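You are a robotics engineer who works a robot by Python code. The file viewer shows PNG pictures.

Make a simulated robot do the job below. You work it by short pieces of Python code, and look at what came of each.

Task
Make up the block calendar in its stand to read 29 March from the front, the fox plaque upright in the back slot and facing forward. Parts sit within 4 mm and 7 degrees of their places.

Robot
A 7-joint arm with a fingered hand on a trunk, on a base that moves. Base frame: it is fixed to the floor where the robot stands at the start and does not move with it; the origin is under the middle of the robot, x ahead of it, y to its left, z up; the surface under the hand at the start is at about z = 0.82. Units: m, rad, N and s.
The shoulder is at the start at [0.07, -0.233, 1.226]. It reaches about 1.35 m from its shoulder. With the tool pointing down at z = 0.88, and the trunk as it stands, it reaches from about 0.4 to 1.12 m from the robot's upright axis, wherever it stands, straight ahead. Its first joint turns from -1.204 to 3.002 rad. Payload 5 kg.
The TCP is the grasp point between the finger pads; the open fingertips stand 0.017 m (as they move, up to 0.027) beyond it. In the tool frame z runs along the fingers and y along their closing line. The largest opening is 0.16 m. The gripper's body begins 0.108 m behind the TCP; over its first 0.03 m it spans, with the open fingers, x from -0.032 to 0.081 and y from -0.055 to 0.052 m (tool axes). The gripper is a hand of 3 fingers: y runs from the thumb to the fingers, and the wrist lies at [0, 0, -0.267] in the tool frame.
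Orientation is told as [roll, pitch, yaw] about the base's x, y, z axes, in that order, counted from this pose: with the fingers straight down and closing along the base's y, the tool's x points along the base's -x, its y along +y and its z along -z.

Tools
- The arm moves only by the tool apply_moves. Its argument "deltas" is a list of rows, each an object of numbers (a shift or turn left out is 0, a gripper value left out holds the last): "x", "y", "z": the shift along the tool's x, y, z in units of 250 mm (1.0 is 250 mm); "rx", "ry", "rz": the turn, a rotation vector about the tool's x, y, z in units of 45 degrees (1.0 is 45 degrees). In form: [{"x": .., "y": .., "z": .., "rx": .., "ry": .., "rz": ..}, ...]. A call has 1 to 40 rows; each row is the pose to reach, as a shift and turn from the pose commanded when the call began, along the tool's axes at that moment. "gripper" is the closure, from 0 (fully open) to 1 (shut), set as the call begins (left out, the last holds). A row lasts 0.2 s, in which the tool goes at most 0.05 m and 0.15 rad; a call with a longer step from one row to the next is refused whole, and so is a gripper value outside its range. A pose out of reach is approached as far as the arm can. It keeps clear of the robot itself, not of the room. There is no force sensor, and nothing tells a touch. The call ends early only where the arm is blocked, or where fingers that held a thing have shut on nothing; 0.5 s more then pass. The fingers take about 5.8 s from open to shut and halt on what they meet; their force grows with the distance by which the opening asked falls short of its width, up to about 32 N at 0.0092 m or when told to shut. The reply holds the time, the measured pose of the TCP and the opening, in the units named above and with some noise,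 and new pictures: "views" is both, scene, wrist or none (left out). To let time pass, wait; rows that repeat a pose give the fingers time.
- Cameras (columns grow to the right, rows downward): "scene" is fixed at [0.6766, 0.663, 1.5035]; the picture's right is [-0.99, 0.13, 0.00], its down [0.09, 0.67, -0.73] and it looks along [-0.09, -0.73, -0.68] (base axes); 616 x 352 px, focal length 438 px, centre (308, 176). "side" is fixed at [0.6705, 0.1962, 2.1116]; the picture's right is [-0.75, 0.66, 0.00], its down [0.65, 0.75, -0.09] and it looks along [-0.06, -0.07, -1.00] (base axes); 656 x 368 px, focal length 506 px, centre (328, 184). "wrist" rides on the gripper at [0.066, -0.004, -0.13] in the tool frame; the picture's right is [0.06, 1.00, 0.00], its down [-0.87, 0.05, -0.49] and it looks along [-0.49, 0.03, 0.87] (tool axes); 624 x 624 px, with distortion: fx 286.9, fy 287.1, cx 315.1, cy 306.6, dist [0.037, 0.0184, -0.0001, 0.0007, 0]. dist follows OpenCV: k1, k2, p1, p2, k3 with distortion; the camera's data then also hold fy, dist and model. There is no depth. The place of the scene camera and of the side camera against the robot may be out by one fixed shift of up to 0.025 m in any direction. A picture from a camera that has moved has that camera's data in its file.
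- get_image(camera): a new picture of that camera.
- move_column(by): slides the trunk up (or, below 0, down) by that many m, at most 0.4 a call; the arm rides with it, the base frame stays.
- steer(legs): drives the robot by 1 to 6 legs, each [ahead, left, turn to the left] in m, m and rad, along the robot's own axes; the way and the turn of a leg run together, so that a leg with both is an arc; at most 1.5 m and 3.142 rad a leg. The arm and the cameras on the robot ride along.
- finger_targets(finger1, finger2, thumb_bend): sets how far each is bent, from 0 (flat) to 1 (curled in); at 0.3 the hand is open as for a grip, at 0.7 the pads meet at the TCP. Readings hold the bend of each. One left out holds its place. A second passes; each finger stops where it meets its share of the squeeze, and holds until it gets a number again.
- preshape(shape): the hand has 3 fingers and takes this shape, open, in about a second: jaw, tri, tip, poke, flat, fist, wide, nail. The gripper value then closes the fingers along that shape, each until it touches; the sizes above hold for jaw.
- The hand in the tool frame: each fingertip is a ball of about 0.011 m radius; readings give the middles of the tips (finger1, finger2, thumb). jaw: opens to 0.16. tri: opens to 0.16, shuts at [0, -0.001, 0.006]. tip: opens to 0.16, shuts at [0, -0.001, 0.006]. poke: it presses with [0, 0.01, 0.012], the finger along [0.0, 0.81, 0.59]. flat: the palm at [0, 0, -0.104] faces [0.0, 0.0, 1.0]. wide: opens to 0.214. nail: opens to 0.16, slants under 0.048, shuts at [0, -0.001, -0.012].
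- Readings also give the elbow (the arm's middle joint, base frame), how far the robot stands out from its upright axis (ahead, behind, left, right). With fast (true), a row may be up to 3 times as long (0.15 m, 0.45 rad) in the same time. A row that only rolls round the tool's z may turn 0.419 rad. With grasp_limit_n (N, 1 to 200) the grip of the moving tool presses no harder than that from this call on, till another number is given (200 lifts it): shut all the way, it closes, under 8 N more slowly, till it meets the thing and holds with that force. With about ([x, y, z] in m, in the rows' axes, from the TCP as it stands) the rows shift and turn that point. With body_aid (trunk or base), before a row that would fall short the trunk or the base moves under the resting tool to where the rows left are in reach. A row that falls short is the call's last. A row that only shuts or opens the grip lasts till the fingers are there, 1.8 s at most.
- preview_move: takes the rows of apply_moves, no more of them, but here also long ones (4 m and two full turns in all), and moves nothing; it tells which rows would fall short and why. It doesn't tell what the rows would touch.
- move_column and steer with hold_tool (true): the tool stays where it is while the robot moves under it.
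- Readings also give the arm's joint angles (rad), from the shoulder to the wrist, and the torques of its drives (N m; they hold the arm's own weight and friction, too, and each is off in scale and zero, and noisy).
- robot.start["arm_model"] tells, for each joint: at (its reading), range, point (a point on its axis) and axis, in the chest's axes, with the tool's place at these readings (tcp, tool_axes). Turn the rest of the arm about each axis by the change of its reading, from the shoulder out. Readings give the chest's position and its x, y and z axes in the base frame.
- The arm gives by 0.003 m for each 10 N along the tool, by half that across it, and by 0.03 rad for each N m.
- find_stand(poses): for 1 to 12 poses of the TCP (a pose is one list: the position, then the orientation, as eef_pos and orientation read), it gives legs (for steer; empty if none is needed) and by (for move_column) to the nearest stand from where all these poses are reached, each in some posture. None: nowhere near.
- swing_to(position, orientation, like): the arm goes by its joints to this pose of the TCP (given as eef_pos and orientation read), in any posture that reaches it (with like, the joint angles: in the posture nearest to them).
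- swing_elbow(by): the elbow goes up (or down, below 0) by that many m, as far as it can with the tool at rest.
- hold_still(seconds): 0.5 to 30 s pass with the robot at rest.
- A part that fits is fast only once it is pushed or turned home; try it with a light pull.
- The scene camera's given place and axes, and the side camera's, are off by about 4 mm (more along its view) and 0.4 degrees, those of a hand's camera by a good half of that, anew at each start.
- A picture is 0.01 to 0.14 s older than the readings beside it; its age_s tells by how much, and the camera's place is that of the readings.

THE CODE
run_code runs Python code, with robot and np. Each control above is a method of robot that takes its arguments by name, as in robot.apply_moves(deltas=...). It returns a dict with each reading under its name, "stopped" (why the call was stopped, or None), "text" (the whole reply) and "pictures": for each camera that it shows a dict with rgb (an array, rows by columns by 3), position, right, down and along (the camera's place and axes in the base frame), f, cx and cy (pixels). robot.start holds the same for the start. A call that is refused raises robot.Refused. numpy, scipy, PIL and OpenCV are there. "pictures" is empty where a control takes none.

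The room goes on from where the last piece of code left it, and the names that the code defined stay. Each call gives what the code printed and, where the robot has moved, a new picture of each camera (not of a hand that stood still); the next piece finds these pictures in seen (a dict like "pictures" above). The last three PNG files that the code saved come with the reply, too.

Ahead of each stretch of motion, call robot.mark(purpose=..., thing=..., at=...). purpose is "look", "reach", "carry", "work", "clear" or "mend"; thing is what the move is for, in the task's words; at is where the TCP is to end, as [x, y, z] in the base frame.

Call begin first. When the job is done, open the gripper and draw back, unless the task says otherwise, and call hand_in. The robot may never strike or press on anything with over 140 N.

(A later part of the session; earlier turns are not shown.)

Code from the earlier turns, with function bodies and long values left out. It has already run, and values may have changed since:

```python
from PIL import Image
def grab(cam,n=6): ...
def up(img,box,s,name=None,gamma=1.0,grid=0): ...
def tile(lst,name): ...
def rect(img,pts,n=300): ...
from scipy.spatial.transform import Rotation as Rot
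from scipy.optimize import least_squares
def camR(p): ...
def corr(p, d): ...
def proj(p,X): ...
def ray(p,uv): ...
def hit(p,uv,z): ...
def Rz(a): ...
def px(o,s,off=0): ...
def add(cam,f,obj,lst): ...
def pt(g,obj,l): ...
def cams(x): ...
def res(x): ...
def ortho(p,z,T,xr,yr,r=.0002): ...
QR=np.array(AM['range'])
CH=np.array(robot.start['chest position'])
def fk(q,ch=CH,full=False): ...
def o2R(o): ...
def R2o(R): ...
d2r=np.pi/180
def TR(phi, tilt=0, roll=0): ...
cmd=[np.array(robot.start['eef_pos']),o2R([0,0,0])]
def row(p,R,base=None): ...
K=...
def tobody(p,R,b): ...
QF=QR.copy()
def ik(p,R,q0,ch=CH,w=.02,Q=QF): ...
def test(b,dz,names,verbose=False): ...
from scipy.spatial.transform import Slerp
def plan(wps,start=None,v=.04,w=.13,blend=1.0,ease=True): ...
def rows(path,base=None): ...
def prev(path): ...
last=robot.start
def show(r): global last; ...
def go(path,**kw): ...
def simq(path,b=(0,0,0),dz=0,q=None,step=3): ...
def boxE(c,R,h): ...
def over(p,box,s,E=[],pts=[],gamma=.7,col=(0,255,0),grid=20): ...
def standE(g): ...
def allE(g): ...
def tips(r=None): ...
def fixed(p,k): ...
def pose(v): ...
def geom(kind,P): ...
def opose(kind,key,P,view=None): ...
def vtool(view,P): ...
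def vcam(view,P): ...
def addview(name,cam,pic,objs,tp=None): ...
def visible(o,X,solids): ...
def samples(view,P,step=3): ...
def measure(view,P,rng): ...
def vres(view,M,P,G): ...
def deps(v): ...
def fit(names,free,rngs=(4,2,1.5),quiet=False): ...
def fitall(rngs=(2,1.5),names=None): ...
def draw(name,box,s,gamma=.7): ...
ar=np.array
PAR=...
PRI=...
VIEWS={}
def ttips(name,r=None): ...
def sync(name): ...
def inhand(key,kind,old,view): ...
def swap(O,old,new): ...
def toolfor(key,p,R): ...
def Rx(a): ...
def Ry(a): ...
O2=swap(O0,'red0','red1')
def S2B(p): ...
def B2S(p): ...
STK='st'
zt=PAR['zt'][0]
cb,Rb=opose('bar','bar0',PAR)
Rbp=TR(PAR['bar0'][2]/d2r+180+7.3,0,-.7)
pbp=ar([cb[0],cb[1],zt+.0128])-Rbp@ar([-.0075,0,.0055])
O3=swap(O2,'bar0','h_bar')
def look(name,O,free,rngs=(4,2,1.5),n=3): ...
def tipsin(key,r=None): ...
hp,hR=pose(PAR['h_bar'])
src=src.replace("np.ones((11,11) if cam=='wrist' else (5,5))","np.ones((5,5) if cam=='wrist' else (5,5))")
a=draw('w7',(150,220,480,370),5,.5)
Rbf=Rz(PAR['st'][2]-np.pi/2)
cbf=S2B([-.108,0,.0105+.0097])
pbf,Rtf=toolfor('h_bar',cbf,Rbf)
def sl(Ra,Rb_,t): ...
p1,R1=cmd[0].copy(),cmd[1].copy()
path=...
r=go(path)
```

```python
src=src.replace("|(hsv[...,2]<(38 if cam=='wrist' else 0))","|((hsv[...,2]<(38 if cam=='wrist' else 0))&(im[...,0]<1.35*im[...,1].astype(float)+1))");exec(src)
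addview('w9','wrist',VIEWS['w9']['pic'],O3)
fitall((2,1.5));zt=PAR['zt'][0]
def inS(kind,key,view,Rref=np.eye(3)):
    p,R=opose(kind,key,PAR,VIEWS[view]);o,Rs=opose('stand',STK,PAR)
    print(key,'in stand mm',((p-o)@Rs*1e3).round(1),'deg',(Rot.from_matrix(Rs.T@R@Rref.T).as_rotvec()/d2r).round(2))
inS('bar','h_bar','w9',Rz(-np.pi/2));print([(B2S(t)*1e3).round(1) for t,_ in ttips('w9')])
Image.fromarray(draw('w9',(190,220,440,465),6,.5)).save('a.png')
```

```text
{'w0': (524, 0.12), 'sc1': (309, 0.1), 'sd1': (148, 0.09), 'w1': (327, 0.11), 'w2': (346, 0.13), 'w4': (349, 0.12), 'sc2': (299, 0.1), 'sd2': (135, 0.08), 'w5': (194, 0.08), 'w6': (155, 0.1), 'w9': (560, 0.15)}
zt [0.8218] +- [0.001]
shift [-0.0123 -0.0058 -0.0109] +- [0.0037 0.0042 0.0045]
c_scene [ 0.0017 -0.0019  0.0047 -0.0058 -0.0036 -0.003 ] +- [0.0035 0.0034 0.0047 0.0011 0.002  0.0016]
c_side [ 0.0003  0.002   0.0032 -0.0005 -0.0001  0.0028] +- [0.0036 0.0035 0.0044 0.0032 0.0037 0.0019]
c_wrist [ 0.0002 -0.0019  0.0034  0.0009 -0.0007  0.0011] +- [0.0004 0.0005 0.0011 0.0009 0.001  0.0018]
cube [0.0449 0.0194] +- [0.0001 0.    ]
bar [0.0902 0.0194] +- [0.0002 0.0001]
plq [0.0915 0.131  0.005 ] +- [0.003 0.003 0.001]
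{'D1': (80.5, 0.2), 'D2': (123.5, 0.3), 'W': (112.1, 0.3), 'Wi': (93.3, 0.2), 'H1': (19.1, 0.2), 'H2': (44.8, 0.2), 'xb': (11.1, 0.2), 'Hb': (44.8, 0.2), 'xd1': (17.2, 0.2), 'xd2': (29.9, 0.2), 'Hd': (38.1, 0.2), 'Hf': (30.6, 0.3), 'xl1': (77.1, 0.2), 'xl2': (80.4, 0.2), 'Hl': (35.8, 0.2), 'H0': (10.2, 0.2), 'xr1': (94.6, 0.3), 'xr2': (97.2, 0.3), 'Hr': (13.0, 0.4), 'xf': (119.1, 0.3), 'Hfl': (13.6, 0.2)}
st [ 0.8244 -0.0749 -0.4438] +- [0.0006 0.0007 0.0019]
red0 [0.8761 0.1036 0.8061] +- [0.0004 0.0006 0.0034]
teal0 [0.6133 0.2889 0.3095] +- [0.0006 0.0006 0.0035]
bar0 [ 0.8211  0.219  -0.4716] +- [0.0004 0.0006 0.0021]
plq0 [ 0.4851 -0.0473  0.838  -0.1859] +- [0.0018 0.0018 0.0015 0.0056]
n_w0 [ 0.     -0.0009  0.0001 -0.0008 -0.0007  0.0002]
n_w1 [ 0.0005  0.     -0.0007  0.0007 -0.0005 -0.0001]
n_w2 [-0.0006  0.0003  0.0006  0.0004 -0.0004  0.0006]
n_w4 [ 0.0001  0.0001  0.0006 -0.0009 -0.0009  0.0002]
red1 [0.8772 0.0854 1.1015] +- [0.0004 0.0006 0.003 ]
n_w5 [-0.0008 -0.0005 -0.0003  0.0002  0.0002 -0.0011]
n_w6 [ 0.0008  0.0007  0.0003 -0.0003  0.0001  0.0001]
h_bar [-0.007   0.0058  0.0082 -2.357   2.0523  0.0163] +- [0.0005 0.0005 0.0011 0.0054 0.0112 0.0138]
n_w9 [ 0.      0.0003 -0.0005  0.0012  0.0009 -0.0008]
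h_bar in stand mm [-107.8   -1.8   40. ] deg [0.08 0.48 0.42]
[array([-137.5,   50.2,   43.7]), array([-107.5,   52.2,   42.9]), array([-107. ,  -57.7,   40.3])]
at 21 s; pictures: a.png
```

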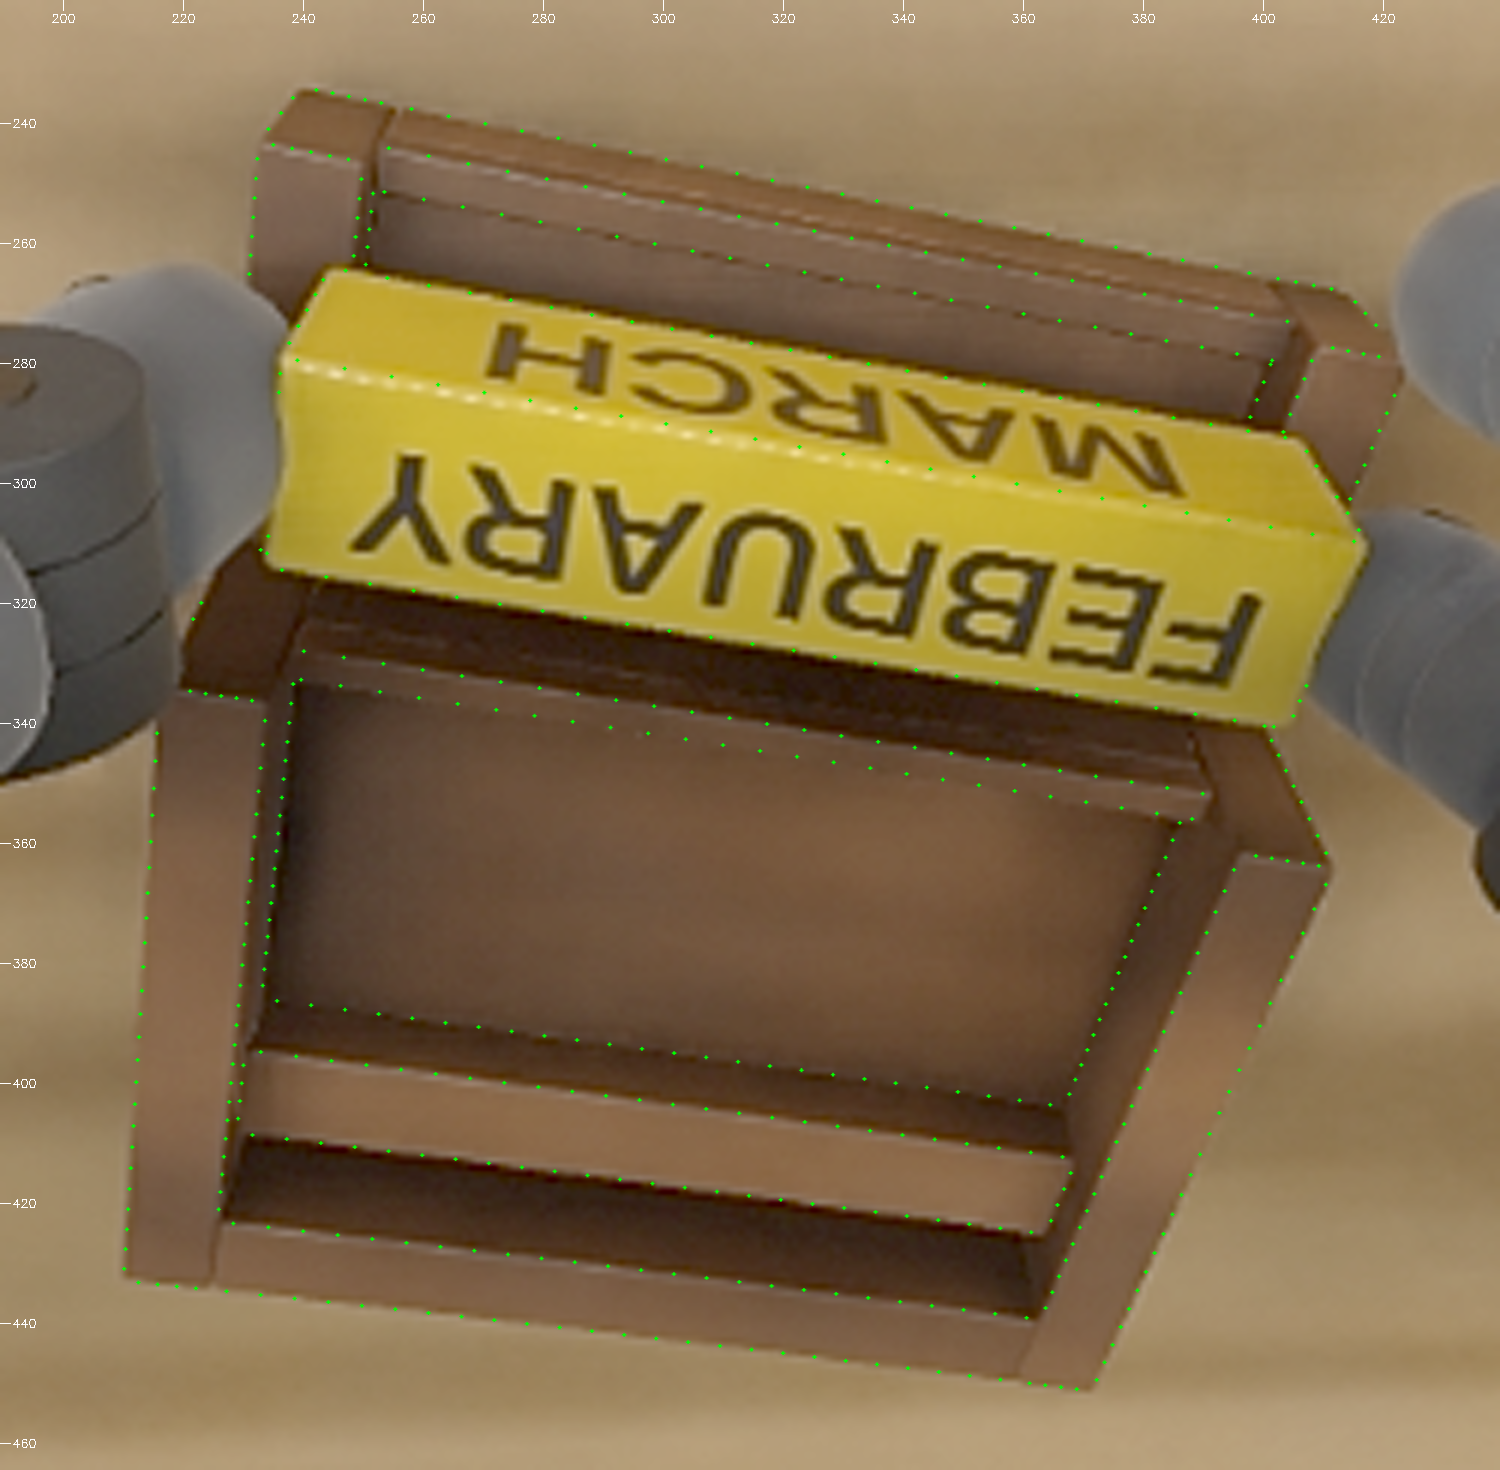

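```python
sync('w9')
Rs=Rz(PAR['st'][2])
Rbf=Rs@Rx(-1.3*d2r)@Rz(-np.pi/2);cbf=S2B([-.1081,-.0003,.0283])
pbf,Rtf=toolfor('h_bar',cbf,Rbf)
r=go(plan([(pbf+[0,0,.006],Rtf,.006),(pbf,Rtf,.003)]))
look('w10',O3,['h_bar']);inS('bar','h_bar','w10',Rz(-np.pi/2));print([(B2S(t)*1e3).round(1) for t,_ in ttips('w10')])
Image.fromarray(draw('w10',(190,220,450,480),5,.5)).save('a.png')
```

```text
sync mm [-0.4 -1.9 -2.1] deg [0.36 0.46 0.35]
t 22.3 stopped None pos [ 0.7167 -0.0312  0.8592] err mm [-1.5  1.   0.9] deg [ 0.08 -0.2  -0.35] w 0.0966
 q [1.862, 0.386, -1.983, 1.859, -1.21, 0.173, 1.761] tau [51.86, 2.0, 17.58, -5.32, 0.01, 0.04, 0.02] 
 tips [[0.0148, 0.0617, 0.0059], [-0.0151, 0.0593, 0.0063], [0.0003, -0.0495, 0.0067]] [0.44, 0.46, 0.52] chest [0.006, -0.0042, 1.2253]
{'w10': (541, 0.18)}
n_w10 [ 0.0011  0.0008 -0.0003  0.0011  0.0012 -0.0009]
h_bar [-0.007   0.0058  0.0082 -2.355   2.0525  0.0096] +- [0.0002 0.0001 0.0003 0.0047 0.0128 0.0156]
h_bar in stand mm [-108.1   -0.    28.4] deg [-0.98 -0.26 -0.3 ]
[array([-137. ,   52.5,   30.8]), array([-107.1,   54. ,   30.3]), array([-108. ,  -55.8,   30. ])]
at 22 s; pictures: scene, wrist, side, a.png
```

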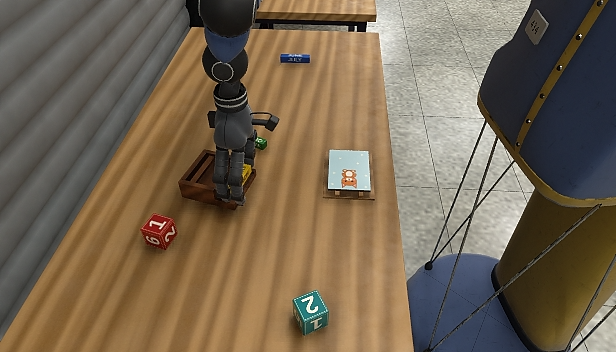

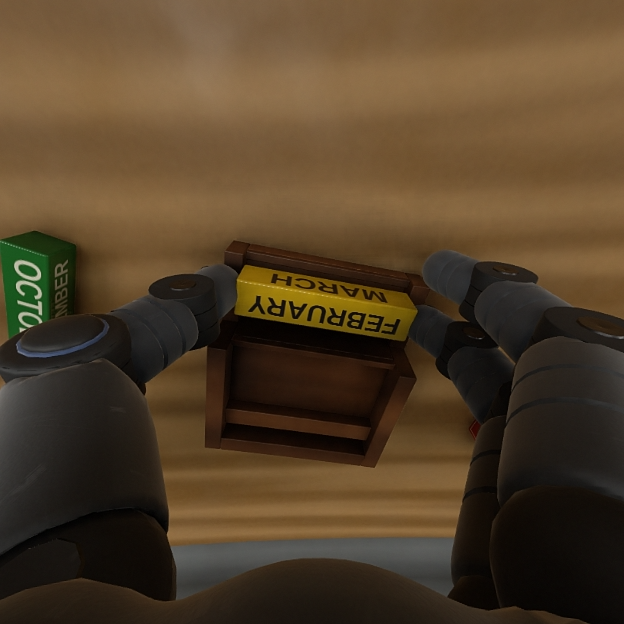

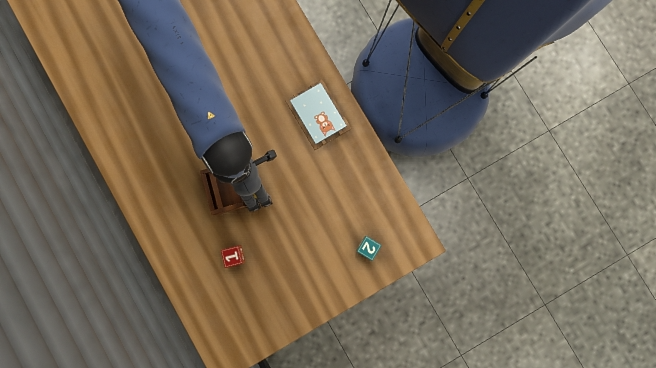

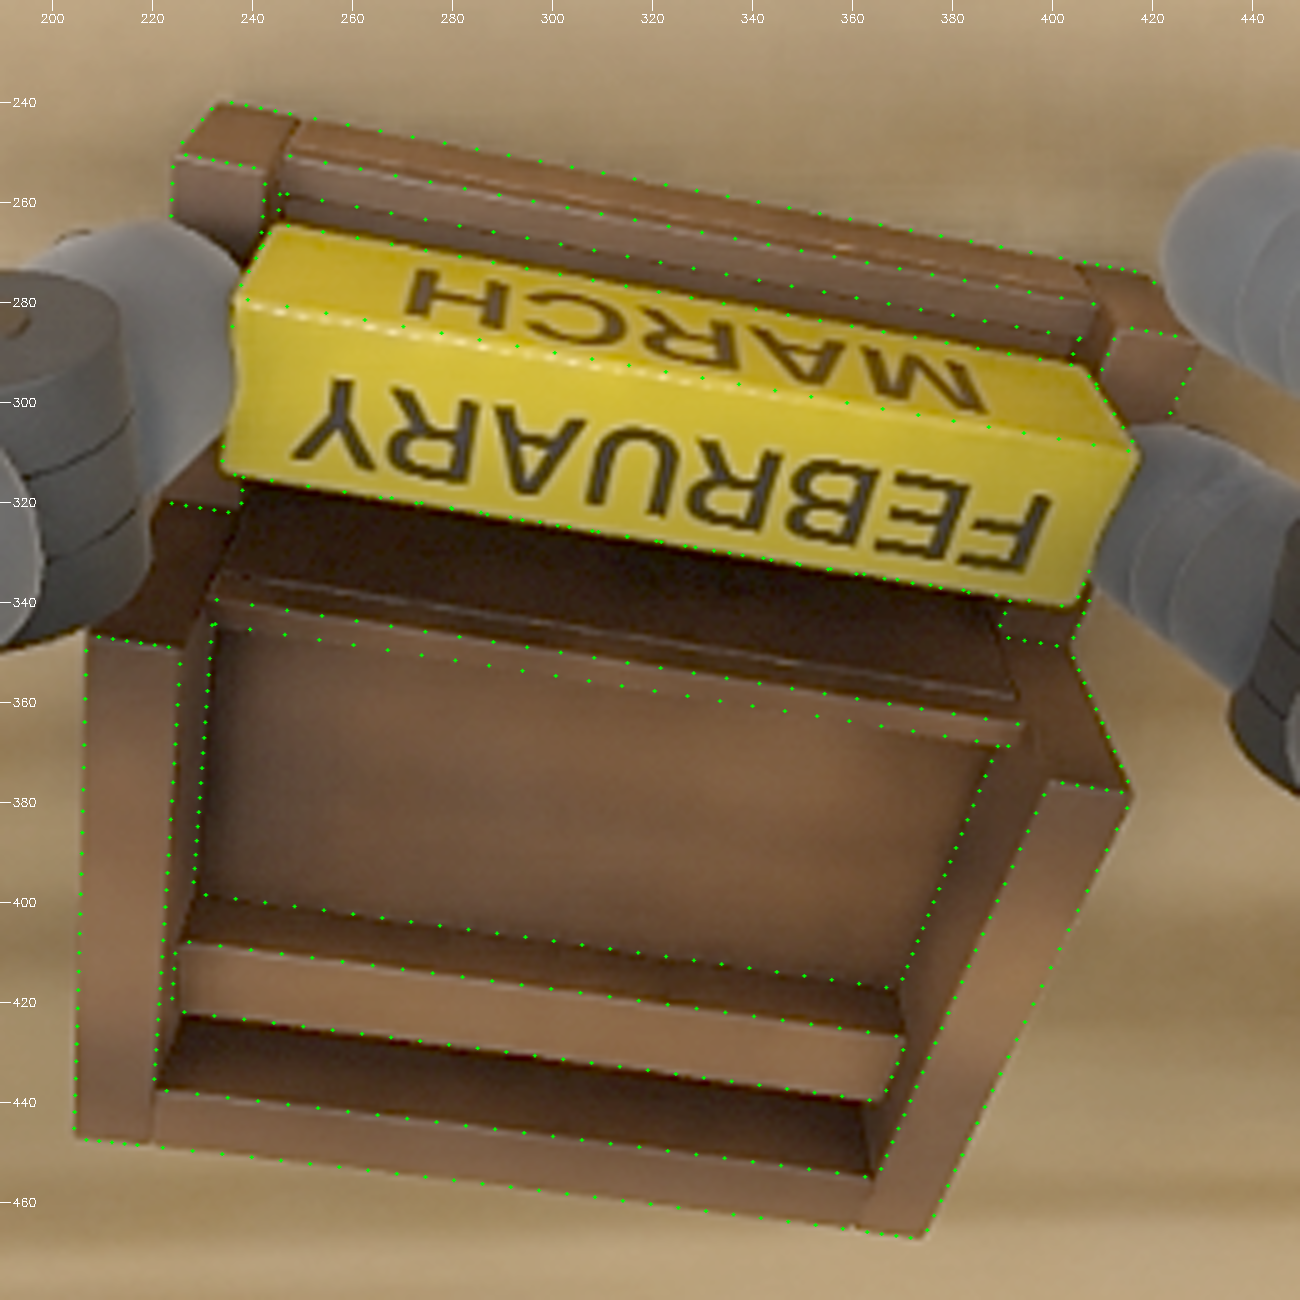

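```python
sync('w10')
r=go([(cmd[0]+[0,0,-.0012],Rz(.2*d2r)@cmd[1])])
robot.mark(purpose='clear',thing='yellow month bar (March)',at=(cmd[0]+[0,0,.07]).tolist())
r=robot.finger_targets(finger2=.43,thumb_bend=.49);show(r)
PAR['bar1']=np.r_[S2B([-.1081,0,.020]),Rot.from_matrix(Rs@Rz(-np.pi/2)).as_rotvec()]
O4=swap(O3,'h_bar','bar1')
look('w11',O4,['bar1'],(3,2,1.5));inS('bar','bar1','w11',Rz(-np.pi/2))
Image.fromarray(draw('w11',(190,220,450,400),6,.5)).save('a.png')
```

```text
sync mm [0.1 0.3 0.1] deg [ 0.15 -0.11 -0.35]
t 22.8 stopped None pos [ 0.7169 -0.0314  0.8592] err mm [-1.4  0.6  2. ] deg [-0.02 -0.11 -0.21] w 0.0966
 q [1.861, 0.386, -1.983, 1.859, -1.21, 0.171, 1.761] tau [51.71, 1.87, 17.62, -6.77, 0.11, 0.01, 0.12] 
 tips [[0.0148, 0.0617, 0.0059], [-0.0151, 0.0593, 0.0063], [0.0003, -0.0495, 0.0067]] [0.44, 0.46, 0.52] chest [0.0059, -0.0043, 1.2253]
t 24.1 stopped None pos [ 0.7169 -0.0314  0.859 ] err mm [-1.4  0.6  1.8] deg [-0.02 -0.11 -0.21] w 0.1017
 q [1.861, 0.386, -1.983, 1.859, -1.21, 0.171, 1.761] tau [52.3, 1.91, 17.34, -6.29, -0.03, 0.12, 0.16] 
 tips [[0.0148, 0.0617, 0.0059], [-0.0154, 0.0651, 0.0059], [-0.0007, -0.0546, 0.0056]] [0.44, 0.43, 0.48] chest [0.006, -0.0043, 1.2253]
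{'w11': (595, 0.17)}
n_w11 [ 0.0006 -0.0008  0.0001  0.0008  0.0008  0.0007]
bar1 [ 0.7258 -0.0291  0.8422  0.0121 -0.0123 -2.0132] +- [0.0001 0.0001 0.0002 0.013  0.0116 0.0052]
bar1 in stand mm [-108.7   -0.9   20.4] deg [ 0.18 -0.81  0.08]
at 24 s; pictures: scene, wrist, side, a.png
```

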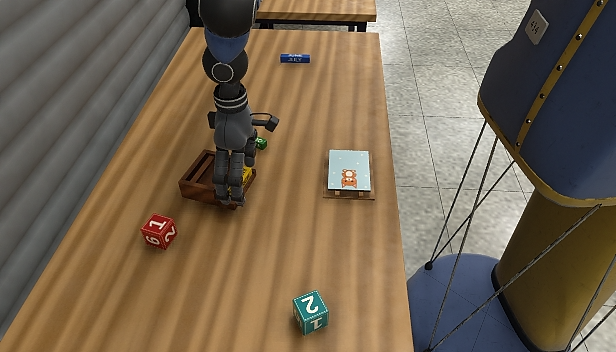

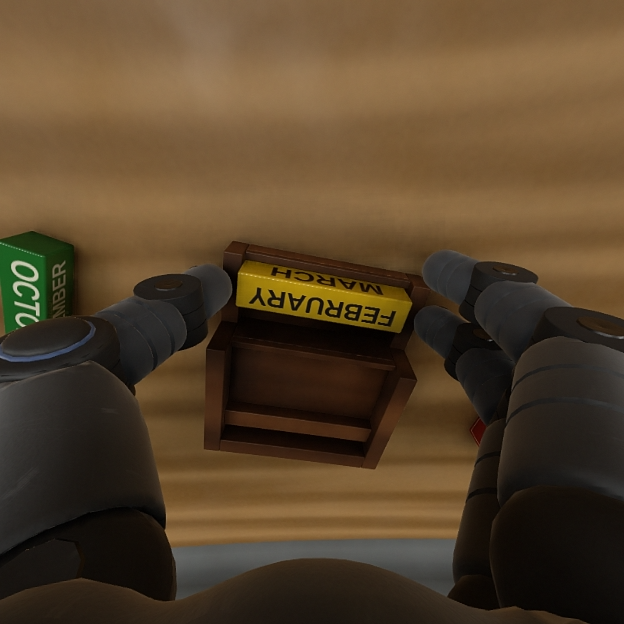

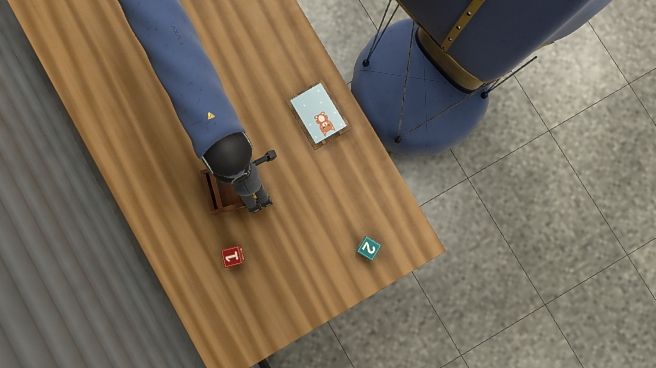

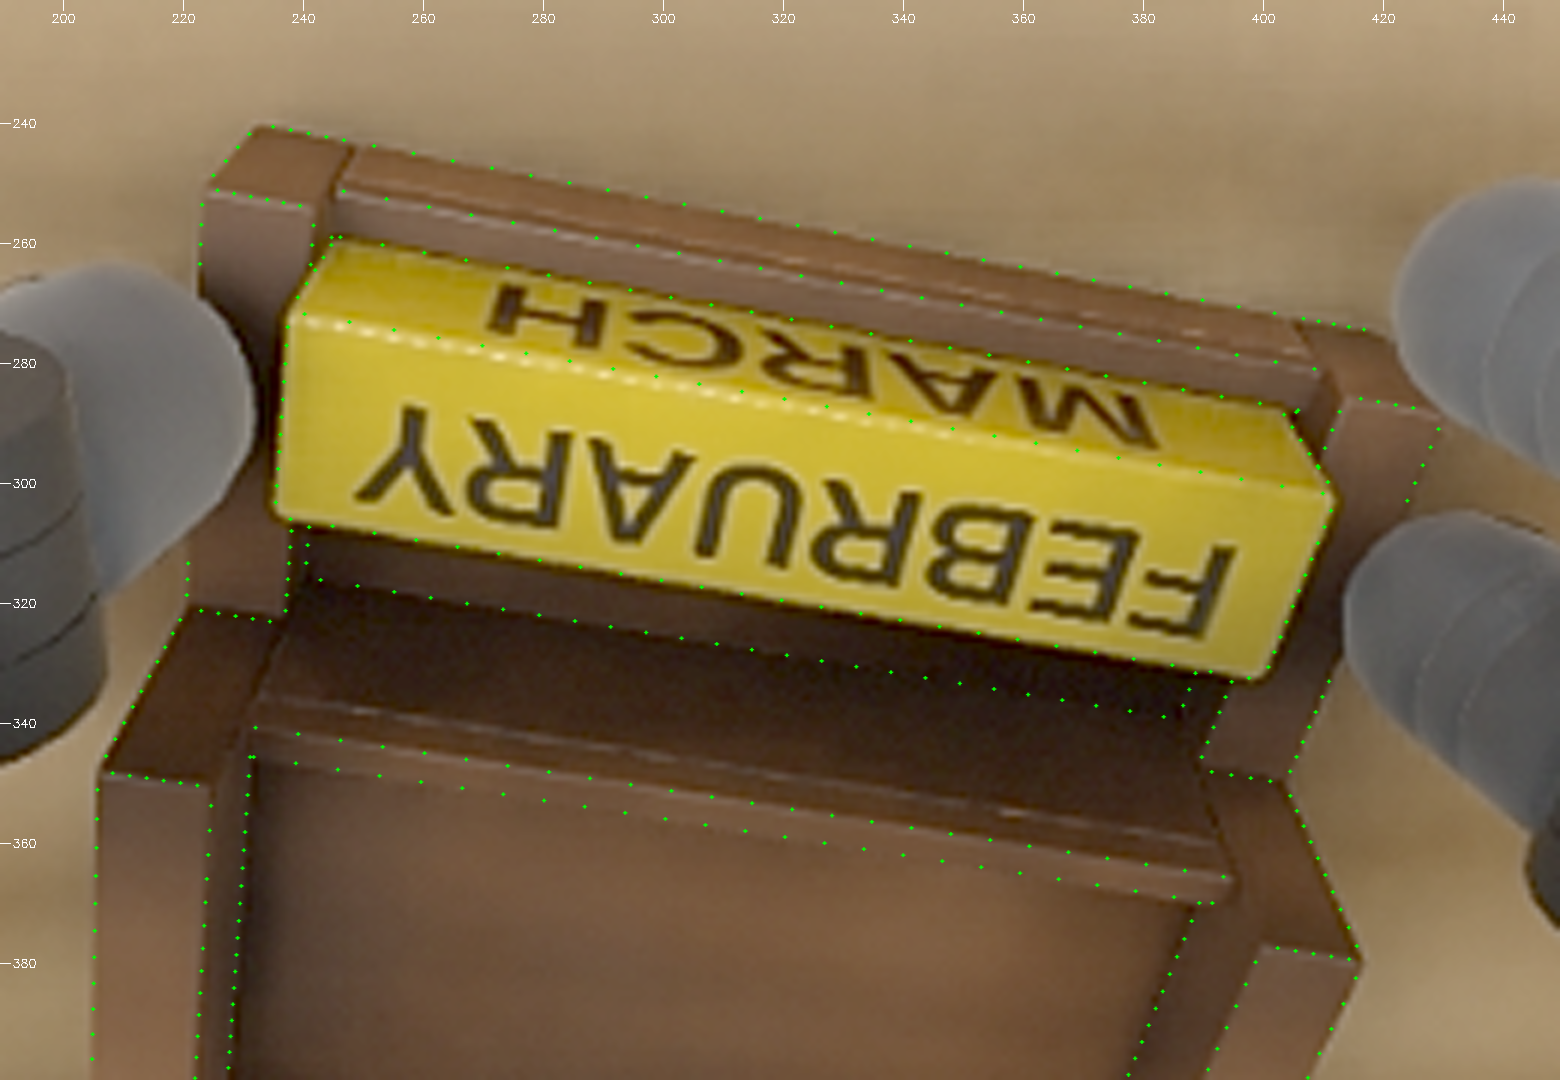

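```python
st=PAR['st'][2]/d2r
def ikm(p,R,q0,ch):
    # posture with the largest margin
    q,e=ik(p,R,q0,ch)
    def f(q):
        pp,RR=fk(q,ch);m=np.minimum(q-QF[:,0],QF[:,1]-q)
        return np.r_[(pp-p)*30,Rot.from_matrix(RR@R.T).as_rotvec()*10,.05*np.exp(-m/.15)]
    s=least_squares(f,q,max_nfev=80);q=s.x
    return q,np.minimum(q-QF[:,0],QF[:,1]-q).min()-np.linalg.norm(s.fun[:6])/10
def test(b,dz,names,verbose=False):
    out=[];j=[]
    for k in names:
        p,R,j7=K[k]; p,R=tobody(p,R,b)
        q,m=ikm(p,R,np.array([1.5,.4,-1.6,1.6,-1,.0,j7]),CH+[0,0,dz]);out.append(m);j.append(q[6])
        if verbose: print('%-10s'%k,q.round(2),m.round(2),'elbow',fk(q,CH+[0,0,dz],True)[2][3].round(2))
    return np.array(out),np.array(j)
K['red putL40']=(S2B([-.052,-.018,.06]),TR(180+st,-40),0.)
names=['teal pick-','teal put','red pick','red putL','red putL40']
print(names)
for b in [(.08,.38,0),(.1,.5,0),(.12,.6,0),(.15,.7,0),(.1,.5,-.4),(.12,.6,-.4),(.15,.7,-.4),(.2,.7,-.8),(.08,.4,-.4),(.3,.75,-.6),(.35,.8,-1.)]:
  for dz in [0,.15,.3]:
    m,j=test(b,dz,names);print(b,dz,m.round(2),j.round(2))
```

```text
['teal pick-', 'teal put', 'red pick', 'red putL', 'red putL40']
(0.08, 0.38, 0) 0 [ 0.13  0.21  0.22 -0.04 -0.01] [-2.88 -1.41  2.02 -0.14 -0.14]
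(0.08, 0.38, 0) 0.15 [0.09 0.35 0.28 0.   0.04] [-2.86 -1.71  1.89 -0.08 -0.09]
(0.08, 0.38, 0) 0.3 [0.02 0.54 0.74 0.05 0.09] [-2.92 -2.56  0.88 -0.12 -0.12]
(0.1, 0.5, 0) 0 [ 0.12  0.25  0.28 -0.08 -0.05] [-2.84 -1.96  1.65 -0.26 -0.28]
(0.1, 0.5, 0) 0.15 [ 0.03  0.38  0.46 -0.01  0.02] [-2.8  -2.42  1.22 -0.21 -0.23]
(0.1, 0.5, 0) 0.3 [-0.01  0.57  0.7   0.06  0.1 ] [-2.88 -2.9   0.39 -0.24 -0.26]
(0.12, 0.6, 0) 0 [ 0.03  0.32  0.38 -0.1  -0.07] [-2.84 -2.33  1.25 -0.39 -0.43]
(0.12, 0.6, 0) 0.15 [-0.03  0.44  0.51 -0.02  0.02] [-2.8  -2.62  0.81 -0.34 -0.38]
(0.12, 0.6, 0) 0.3 [-0.04  0.64  0.71  0.08  0.12] [-2.88 -2.89  0.36 -0.37 -0.41]
(0.15, 0.7, 0) 0 [-0.06  0.41  0.41 -0.12 -0.1 ] [-2.86 -2.54  0.89 -0.54 -0.59]
(0.15, 0.7, 0) 0.15 [-0.1   0.52  0.54 -0.01  0.02] [-2.81 -2.71  0.55 -0.5  -0.55]
(0.15, 0.7, 0) 0.3 [-0.07  0.72  0.74  0.11  0.15] [-2.9  -2.88  0.28 -0.52 -0.57]
(0.1, 0.5, -0.4) 0 [0.02 0.43 0.42 0.01 0.05] [-3.09 -1.96  1.52 -0.4  -0.41]
(0.1, 0.5, -0.4) 0.15 [-0.02  0.55  0.51  0.02  0.07] [-3.06 -2.38  1.04 -0.37 -0.37]
(0.1, 0.5, -0.4) 0.3 [-0.01  0.73  0.89  0.04  0.09] [-3.12 -3.11  0.18 -0.43 -0.43]
(0.12, 0.6, -0.4) 0 [ 0.14  0.49  0.5  -0.    0.04] [-3.09 -2.28  1.22 -0.51 -0.53]
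(0.12, 0.6, -0.4) 0.15 [0.06 0.6  0.7  0.03 0.07] [-3.05 -2.64  0.71 -0.48 -0.5 ]
(0.12, 0.6, -0.4) 0.3 [-0.01  0.79  0.89  0.07  0.11] [-3.13 -3.05  0.04 -0.54 -0.56]
(0.15, 0.7, -0.4) 0 [ 0.09  0.56  0.59 -0.    0.03] [-3.14 -2.55  0.92 -0.63 -0.66]
(0.15, 0.7, -0.4) 0.15 [0.   0.67 0.72 0.05 0.09] [-3.09 -2.87  0.54 -0.61 -0.64]
(0.15, 0.7, -0.4) 0.3 [-0.03  0.86  0.91  0.1   0.15] [-3.17 -3.14 -0.02 -0.67 -0.7 ]
(0.2, 0.7, -0.8) 0 [0.06 0.64 0.65 0.06 0.09] [-3.29 -2.63  0.84 -0.73 -0.76]
(0.2, 0.7, -0.8) 0.15 [0.01 0.79 0.8  0.07 0.11] [-3.25 -2.91  0.15 -0.73 -0.76]
(0.2, 0.7, -0.8) 0.3 [-0.01  0.98  0.82  0.09  0.14] [-3.33 -3.38 -0.24 -0.87 -0.88]
(0.08, 0.4, -0.4) 0 [-0.08  0.4   0.37  0.01  0.05] [-3.13 -1.62  1.76 -0.33 -0.31]
(0.08, 0.4, -0.4) 0.15 [-0.12  0.53  0.42  0.01  0.06] [-3.11 -1.95  1.55 -0.29 -0.28]
(0.08, 0.4, -0.4) 0.3 [-0.11  0.72  0.79  0.01  0.07] [-3.17 -2.92  0.64 -0.36 -0.34]
(0.3, 0.75, -0.6) 0 [-0.07  0.49  0.46  0.04  0.07] [-2.94 -2.73  0.74 -0.6  -0.65]
(0.3, 0.75, -0.6) 0.15 [-0.09  0.61  0.59  0.07  0.11] [-2.87 -3.03  0.28 -0.57 -0.63]
(0.3, 0.75, -0.6) 0.3 [-0.14  0.79  0.79  0.12  0.17] [-2.98 -3.29 -0.1  -0.63 -0.69]
(0.35, 0.8, -1.0) 0 [0.05 0.69 0.65 0.12 0.15] [-3.32 -2.89  0.47 -0.82 -0.86]
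(0.35, 0.8, -1.0) 0.15 [-0.01  0.83  0.79  0.12  0.16] [-3.25 -3.16  0.02 -0.83 -0.87]
(0.35, 0.8, -1.0) 0.3 [0.33 1.01 0.88 0.16 0.2 ] [-5.73 -3.48 -0.35 -0.96 -1.  ]
at 24 s; pictures: none, as the robot has not moved
```

```python
rng=np.random.default_rng(0)
def branches(k,b,dz,n=14):
    p,R,_=K[k];p,R=tobody(p,R,b);sol=[]
    for i in range(n):
        q,m=ikm(p,R,rng.uniform(QR[:,0],QR[:,1]),CH+[0,0,dz]);q[6]=(q[6]+np.pi)%(2*np.pi)-np.pi
        if m>-.03 and not any(np.abs(q-s[0]).max()<.3 for s in sol): sol.append((q,m))
    for q,m in sorted(sol,key=lambda s:-s[1]): print(k,b,dz,q.round(2),round(m,2),'elbow',fk(q,CH+[0,0,dz],True)[2][3].round(2))
for b,dz in [((0,0,0),.3),((.08,.38,0),0),((.08,.38,0),.3),((.12,.6,0),.3),((.1,.45,.3),.3)]:
    for k in ['teal pick-','red putL','plq put']: branches(k,b,dz)
```

```text
plq put (0, 0, 0) 0.3 [ 0.08 -0.07 -0.65  1.46  1.09  0.01  1.57] 0.33 elbow [ 0.15 -0.17  0.97]
plq put (0, 0, 0) 0.3 [ 1.22  0.19 -2.32  1.55 -0.14 -1.97 -2.15] 0.03 elbow [ 0.58 -0.31  1.31]
teal pick- (0.08, 0.38, 0) 0 [ 2.09 -0.27 -2.34  2.18 -1.31  0.24 -2.88] 0.13 elbow [ 0.55 -0.05  1.47]
plq put (0.08, 0.38, 0) 0 [-0.06  0.53 -0.28  2.27  0.93 -0.66  1.53] 0.24 elbow [ 0.08 -0.51  0.73]
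plq put (0.08, 0.38, 0) 0 [ 1.68  1.02 -2.28  2.27 -1.01 -1.9  -1.59] 0.11 elbow [ 0.39 -0.69  1.24]
plq put (0.08, 0.38, 0) 0 [ 1.8  -0.21  2.51  2.25  1.34 -1.95 -2.18] 0.06 elbow [ 0.62 -0.14  1.32]
plq put (0.08, 0.38, 0) 0 [-1.12  2.46  0.24  2.28 -0.31 -1.85 -1.77] 0.03 elbow [ 0.48 -0.58  1.38]
teal pick- (0.08, 0.38, 0) 0.3 [ 1.47 -0.27 -2.54  1.75 -1.44 -0.12 -2.92] 0.02 elbow [ 0.6  -0.06  1.44]
plq put (0.08, 0.38, 0) 0.3 [-0.21  0.33 -0.24  1.77  0.73 -0.11  1.83] 0.73 elbow [-0.  -0.4  1. ]
plq put (0.08, 0.38, 0) 0.3 [ 1.28  0.66 -2.45  1.75 -0.92 -1.99 -1.22] 0.02 elbow [ 0.5  -0.56  1.36]
teal pick- (0.12, 0.6, 0) 0.3 [-0.2  -0.39 -0.08  2.01  1.44 -0.45 -1.97] 0.01 elbow [ 0.   -0.01  1.01]
red putL (0.12, 0.6, 0) 0.3 [ 1.46 -0.2   2.29  1.49  0.19  0.43  0.58] 0.2 elbow [ 0.62 -0.15  1.44]
red putL (0.12, 0.6, 0) 0.3 [ 0.81 -0.27  1.12  1.36  1.25 -0.03  1.23] 0.13 elbow [ 0.48 -0.12  1.16]
red putL (0.12, 0.6, 0) 0.3 [ 1.5   0.67 -2.45  1.33 -1.39 -0.16 -0.37] 0.08 elbow [ 0.52 -0.56  1.47]
red putL (0.12, 0.6, 0) 0.3 [ 0.25  0.65 -0.29  1.49  0.   -2.   -2.68] 0.01 elbow [ 0.22 -0.56  1.1 ]
plq put (0.12, 0.6, 0) 0.3 [-0.32  0.52  0.02  1.68  0.51 -0.05  2.12] 0.83 elbow [-0.05 -0.51  1.05]
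plq put (0.12, 0.6, 0) 0.3 [-0.27  0.77 -0.31  1.65  0.82 -0.17  2.31] 0.64 elbow [-0.01 -0.61  1.12]
plq put (0.12, 0.6, 0) 0.3 [-0.25  0.2   0.38  1.69  0.1   0.01  1.85] 0.61 elbow [-0.03 -0.36  0.99]
plq put (0.12, 0.6, 0) 0.3 [ 1.26  0.2   2.53  1.58  1.31 -1.95 -2.16] 0.04 elbow [ 0.58 -0.37  1.33]
plq put (0.12, 0.6, 0) 0.3 [ 1.26  0.81 -2.59  1.56 -1.45 -2.01 -0.49] -0.02 elbow [ 0.44 -0.62  1.37]
teal pick- (0.1, 0.45, 0.3) 0.3 [ 1.43  0.11 -2.57  1.99 -1.45 -0.26 -2.71] 0.0 elbow [ 0.62 -0.28  1.42]
red putL (0.1, 0.45, 0.3) 0.3 [ 1.43 -0.15  2.25  1.67  0.34  0.37  0.77] 0.25 elbow [ 0.62 -0.18  1.42]
red putL (0.1, 0.45, 0.3) 0.3 [ 1.53  0.86 -2.48  1.55 -1.41 -0.1  -0.09] 0.05 elbow [ 0.45 -0.64  1.48]
plq put (0.1, 0.45, 0.3) 0.3 [-0.5   0.33  0.17  1.83  0.69 -0.08  1.99] 0.65 elbow [-0.15 -0.42  1.04]
at 24 s; pictures: none, as the robot has not moved
```

```python
sync('w11')
def virt(path,b,dz):
    out=[]
    for p,R in path:
        p,R=tobody(p,R,b);out.append((p-[0,0,dz],R))
    return out
def pv(path):
    r=robot.preview_move(deltas=rows(path));return r['text'].split('\nfingertips')[0][:260]
U=ar([0,0,1.])
ct=opose('cube','teal0',PAR)[0];cr=opose('cube','red1',PAR)[0]
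tput=S2B([-.06,.023,.06]);rput=S2B([-.053,-.016,.06]);ppk=ar([.49,-.015,zt+.022]);pput=S2B([-.02,0,.11])
Rplq=np.c_[[0,0,1],Rs@[0,-1,0],Rs@[1,0,0]]
for b in [(.08,.38,0),(.05,.38,0),(.08,.44,0)]:
    for dz in [0,.12]:
        pa=[(cmd[0]+U*.12,cmd[1])]+virt([(ct+U*.14+[.1,0,0],TR(170)),(ct+U*.14+[.05,0,0],TR(280)),(ct+U*.1,TR(377.7,30)),(ct+U*.06,TR(377.7,45)),(ct+U*.006,TR(377.7,45)),(ct+U*.07,TR(370,40)),((ct+tput)/2+U*.08,TR(310)),(tput+U*.05,TR(270+st,-45)),(tput,TR(270+st,-45))],b,dz)
        print('teal',b,dz,pv(pa))
    for dz in [.2,.31]:
      for tl in [45,40]:
        pa=[(cmd[0]+U*.05,cmd[1])]+virt([(cr+U*.06,TR(63,90-tl)),(cr+U*.006,TR(63,90-tl)),(cr+U*.08,TR(63,40)),((cr+rput)/2+U*.08,TR(110)),(rput+U*.055,TR(180+st,-tl)),(rput,TR(180+st,-tl))],b,dz)
        print('red',b,dz,tl,pv(pa))
      pa=[(cmd[0]+U*.05,cmd[1])]+virt([(ppk+U*.08,TR(-10.6)),(ppk,TR(-10.6)),(ppk+U*.06,TR(-10.6)),((ppk+pput)/2+U*.12,sl(TR(-10.6),Rplq,.5)),(pput+U*.09,Rplq),(pput,Rplq)],b,dz)
      print('plq',b,dz,pv(pa))
```

```text
sync mm [0.1 0.1 0. ] deg [ 0.07  0.   -0.22]
teal (0.08, 0.38, 0) 0 every row is in reach
teal (0.08, 0.38, 0) 0.12 every row is in reach
red (0.08, 0.38, 0) 0.2 45 every row is in reach
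red (0.08, 0.38, 0) 0.2 40 every row is in reach
plq (0.08, 0.38, 0) 0.2 every row is in reach
red (0.08, 0.38, 0) 0.31 45 every row is in reach
red (0.08, 0.38, 0) 0.31 40 every row is in reach
plq (0.08, 0.38, 0) 0.31 every row is in reach
teal (0.05, 0.38, 0) 0 would fall short: row 5 (row 5: the arm would meet the robot's body; short by 0.015 m and 0.297 rad; another posture of the arm reaches the last pose; with body_aid the robot looks for a place from which the rows are in reach)
teal (0.05, 0.38, 0) 0.12 every row is in reach
red (0.05, 0.38, 0) 0.2 45 every row is in reach
red (0.05, 0.38, 0) 0.2 40 every row is in reach
plq (0.05, 0.38, 0) 0.2 every row is in reach
red (0.05, 0.38, 0) 0.31 45 every row is in reach
red (0.05, 0.38, 0) 0.31 40 every row is in reach
plq (0.05, 0.38, 0) 0.31 every row is in reach
teal (0.08, 0.44, 0) 0 every row is in reach
teal (0.08, 0.44, 0) 0.12 every row is in reach
red (0.08, 0.44, 0) 0.2 45 every row is in reach
red (0.08, 0.44, 0) 0.2 40 every row is in reach
plq (0.08, 0.44, 0) 0.2 every row is in reach
red (0.08, 0.44, 0) 0.31 45 every row is in reach
red (0.08, 0.44, 0) 0.31 40 every row is in reach
plq (0.08, 0.44, 0) 0.31 every row is in reach
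at 24 s; pictures: scene, wrist, side
```

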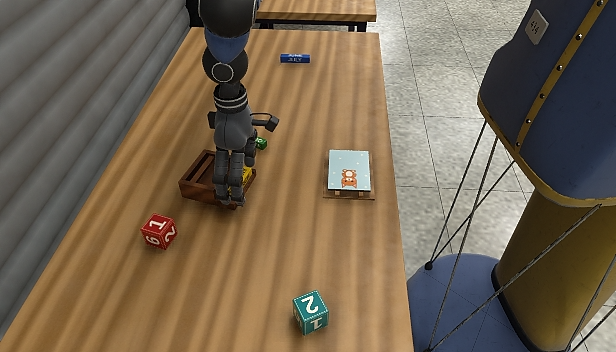

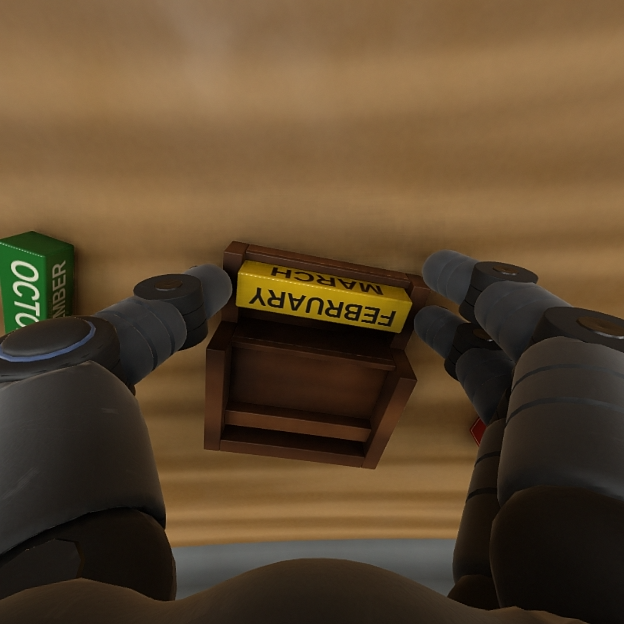

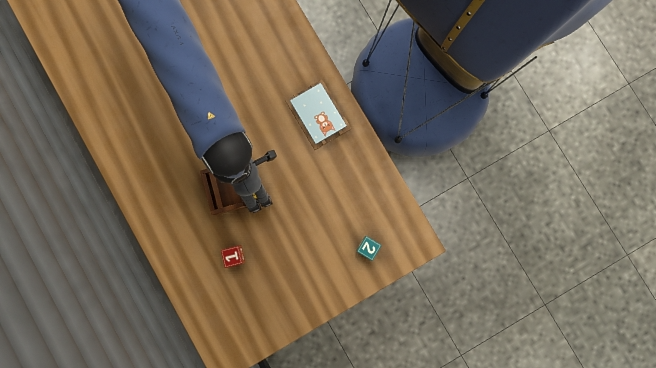

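```python
b=(.08,.40,0);ok={}
for dz in [.15,.18,.21]:
    pa=[(cmd[0]+U*.02,cmd[1])]+virt([(ct+U*.16+[.1,0,0],TR(170)),(ct+U*.14+[.05,0,0],TR(280)),(ct+U*.1,TR(377.7,30)),(ct+U*.06,TR(377.7,45)),(ct+U*.006,TR(377.7,45)),(ct+U*.07,TR(370,40)),((ct+tput)/2+U*.08,TR(310)),(tput+U*.05,TR(270+st,-45)),(tput,TR(270+st,-45))],b,dz)
    a1=pv(pa)
    pa=[(cmd[0]+U*.05,cmd[1])]+virt([(cr+U*.06,TR(63,45)),(cr+U*.006,TR(63,45)),(cr+U*.08,TR(63,40)),((cr+rput)/2+U*.08,TR(110)),(rput+U*.055,TR(180+st,-45)),(rput,TR(180+st,-45))],b,dz)
    a2=pv(pa)
    pa=[(cmd[0]+U*.05,cmd[1])]+virt([(ppk+U*.08,TR(-10.6)),(ppk,TR(-10.6)),(ppk+U*.06,TR(-10.6)),((ppk+pput)/2+U*.12,sl(TR(-10.6),Rplq,.5)),(pput+U*.09,Rplq),(pput,Rplq)],b,dz)
    a3=pv(pa);print(dz,a1,'|',a2,'|',a3);ok[dz]=all('every' in a for a in(a1,a2,a3))
assert ok[.18]
robot.mark(purpose='clear',thing='yellow month bar (March)',at=(cmd[0]+U*.18).tolist())
r=robot.move_column(by=.18);cmd[0]=cmd[0]+U*.18;show(r)
robot.mark(purpose='reach',thing='teal number cube (2)',at=(ct+U*.006).tolist())
r=robot.steer(legs=[[.08,.40,0]]);cmd[0]=cmd[0]+[.08,.4,0];show(r);print(r['text'])
```

```text
0.15 every row is in reach | would fall short: row 6 (row 6: joint 3, 5 at its end (1 is at the shoulder); short by 0.006 m and 0.07 rad; another posture of the arm reaches the last pose; with body_aid the robot looks for a place from which the rows are in reach) | every row is in reach
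0.18 every row is in reach | every row is in reach | every row is in reach
0.21 every row is in reach | every row is in reach | every row is in reach
t 26.8 stopped None pos [ 0.717  -0.0312  1.0368] err mm [-1.4  0.7 -0.4] deg [-0.14 -0.09  0.02] w 0.1017
 q [1.868, 0.382, -1.991, 1.861, -1.203, 0.175, 1.765] tau [52.76, 1.57, 17.63, -6.43, -0.05, 0.25, -0.08] 
 tips [[0.0148, 0.0617, 0.0059], [-0.0154, 0.0651, 0.0059], [-0.0007, -0.0546, 0.0056]] [0.44, 0.43, 0.48] chest [0.0075, -0.0036, 1.4034]
t 29.8 stopped None pos [0.8001 0.3665 1.0376] err mm [ 1.7 -1.6  0.4] deg [-0.05  0.   -0.15] w 0.1017
 q [1.868, 0.382, -1.991, 1.861, -1.203, 0.176, 1.765] tau [52.92, 2.91, 17.42, -6.74, -0.01, -0.02, -0.11] 
 tips [[0.0148, 0.0617, 0.0059], [-0.0154, 0.0651, 0.0059], [-0.0007, -0.0546, 0.0056]] [0.44, 0.43, 0.48] chest [0.0878, 0.3958, 1.4021]
time_s: 29.8
eef_pos: [0.8001, 0.3665, 1.0376]
orientation: [0.0, 0.005, -0.315]
grip_width: 0.1017
shape: fingers
bend: [0.44, 0.43, 0.48]
fingertips: [[0.0148, 0.0617, 0.0059], [-0.0154, 0.0651, 0.0059], [-0.0007, -0.0546, 0.0056]]
joint angles: [1.868, 0.382, -1.991, 1.861, -1.203, 0.176, 1.765]
joint torques: [52.92, 2.91, 17.42, -6.74, -0.01, -0.02, -0.11]
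elbow: [0.6654, -0.0139, 1.5462]
trunk travel left (down, up): [-0.794, 0.146]
robot x, y, heading: [0.0803, 0.3963, -0.001]
stands out: [0.773, 0.28, 0.28, 0.502]
chest position: [0.0878, 0.3958, 1.4021]
chest axes: [[1.0, -0.0016, -0.0051], [0.0016, 1.0, 0.0022], [0.0051, -0.0022, 1.0]]
at 30 s; pictures: scene, wrist, side
```

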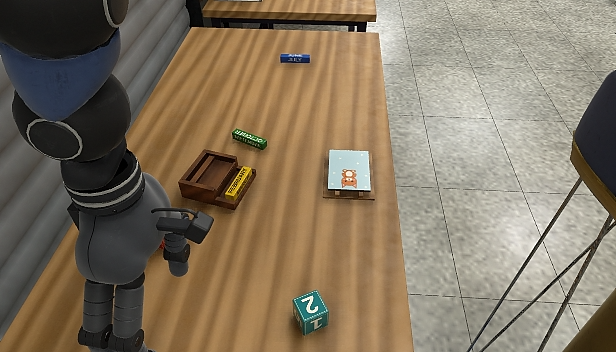

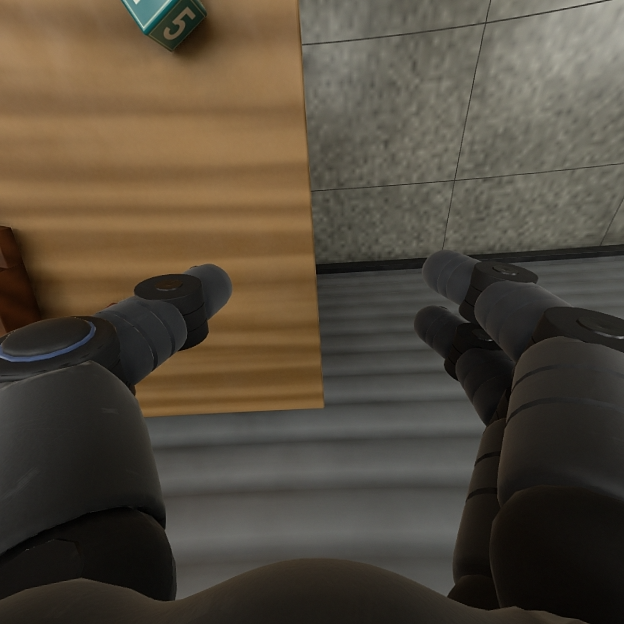

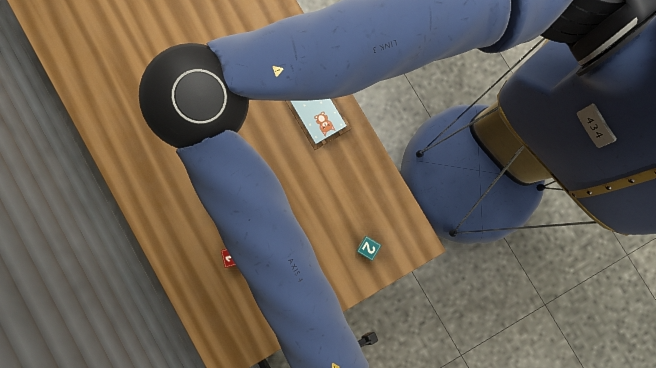

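```python
addview('w12','wrist',grab('wrist',3),O4);PRI['n_w12']=(np.zeros(6),ar([.003]*3+[.002]*3));fit(['w12'],['n_w12'],(5,3,2))
addview('sc3','scene',grab('scene',4),O4)
cmd[0],cmd[1]=np.array(last['eef_pos']),o2R(last['orientation'])
tt=PAR['teal0'][2]/d2r;ct,Rct=opose('cube','teal0',PAR)
Rtp=TR(tt,45);ptp=ct+Rct@ar([0,.003,.002])-Rtp@ar([0,0,.0058])
p0=cmd[0].copy();ph0=90+last['orientation'][2]/d2r
path=[]
for i in range(1,41):
    t=i/40;s=t*t*(3-2*t);u=np.clip((t-.5)/.5,0,1)
    path.append((p0+(ptp+U*.05-p0)*[s,s,t*t],TR(ph0+(tt+360-ph0)*t,45*u)))
a=pv(path);print(a);assert 'every' in a
r=go(path,gripper=.55)
look('w13',O4,[],(5,3,2))
Image.fromarray(draw('w13',(100,100,524,420),3.5,.6)).save('a.png')
```

```text
{'w12': (97, 0.14)}
n_w12 [ 0.0012 -0.0007  0.0012 -0.     -0.0003  0.0035]
every row is in reach
t 38.3 stopped None pos [0.6102 0.2955 0.9002] err mm [-1.  -0.2 -0.1] deg [-0.1  -0.16  0.14] w 0.0714
 q [1.852, -0.323, -2.484, 2.075, -1.306, 0.08, -2.819] tau [42.76, 8.45, 7.95, -0.15, -2.3, 0.6, 0.07] 
 tips [[0.0153, 0.0459, 0.0062], [-0.0156, 0.0466, 0.006], [-0.0004, -0.0481, 0.0051]] [0.52, 0.52, 0.52] chest [0.0871, 0.3971, 1.4028]
{'w13': (191, 0.47)}
n_w13 [-0.0003 -0.0013  0.0001 -0.0047 -0.0011  0.0002]
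at 38 s; pictures: scene, wrist, side, a.png
```

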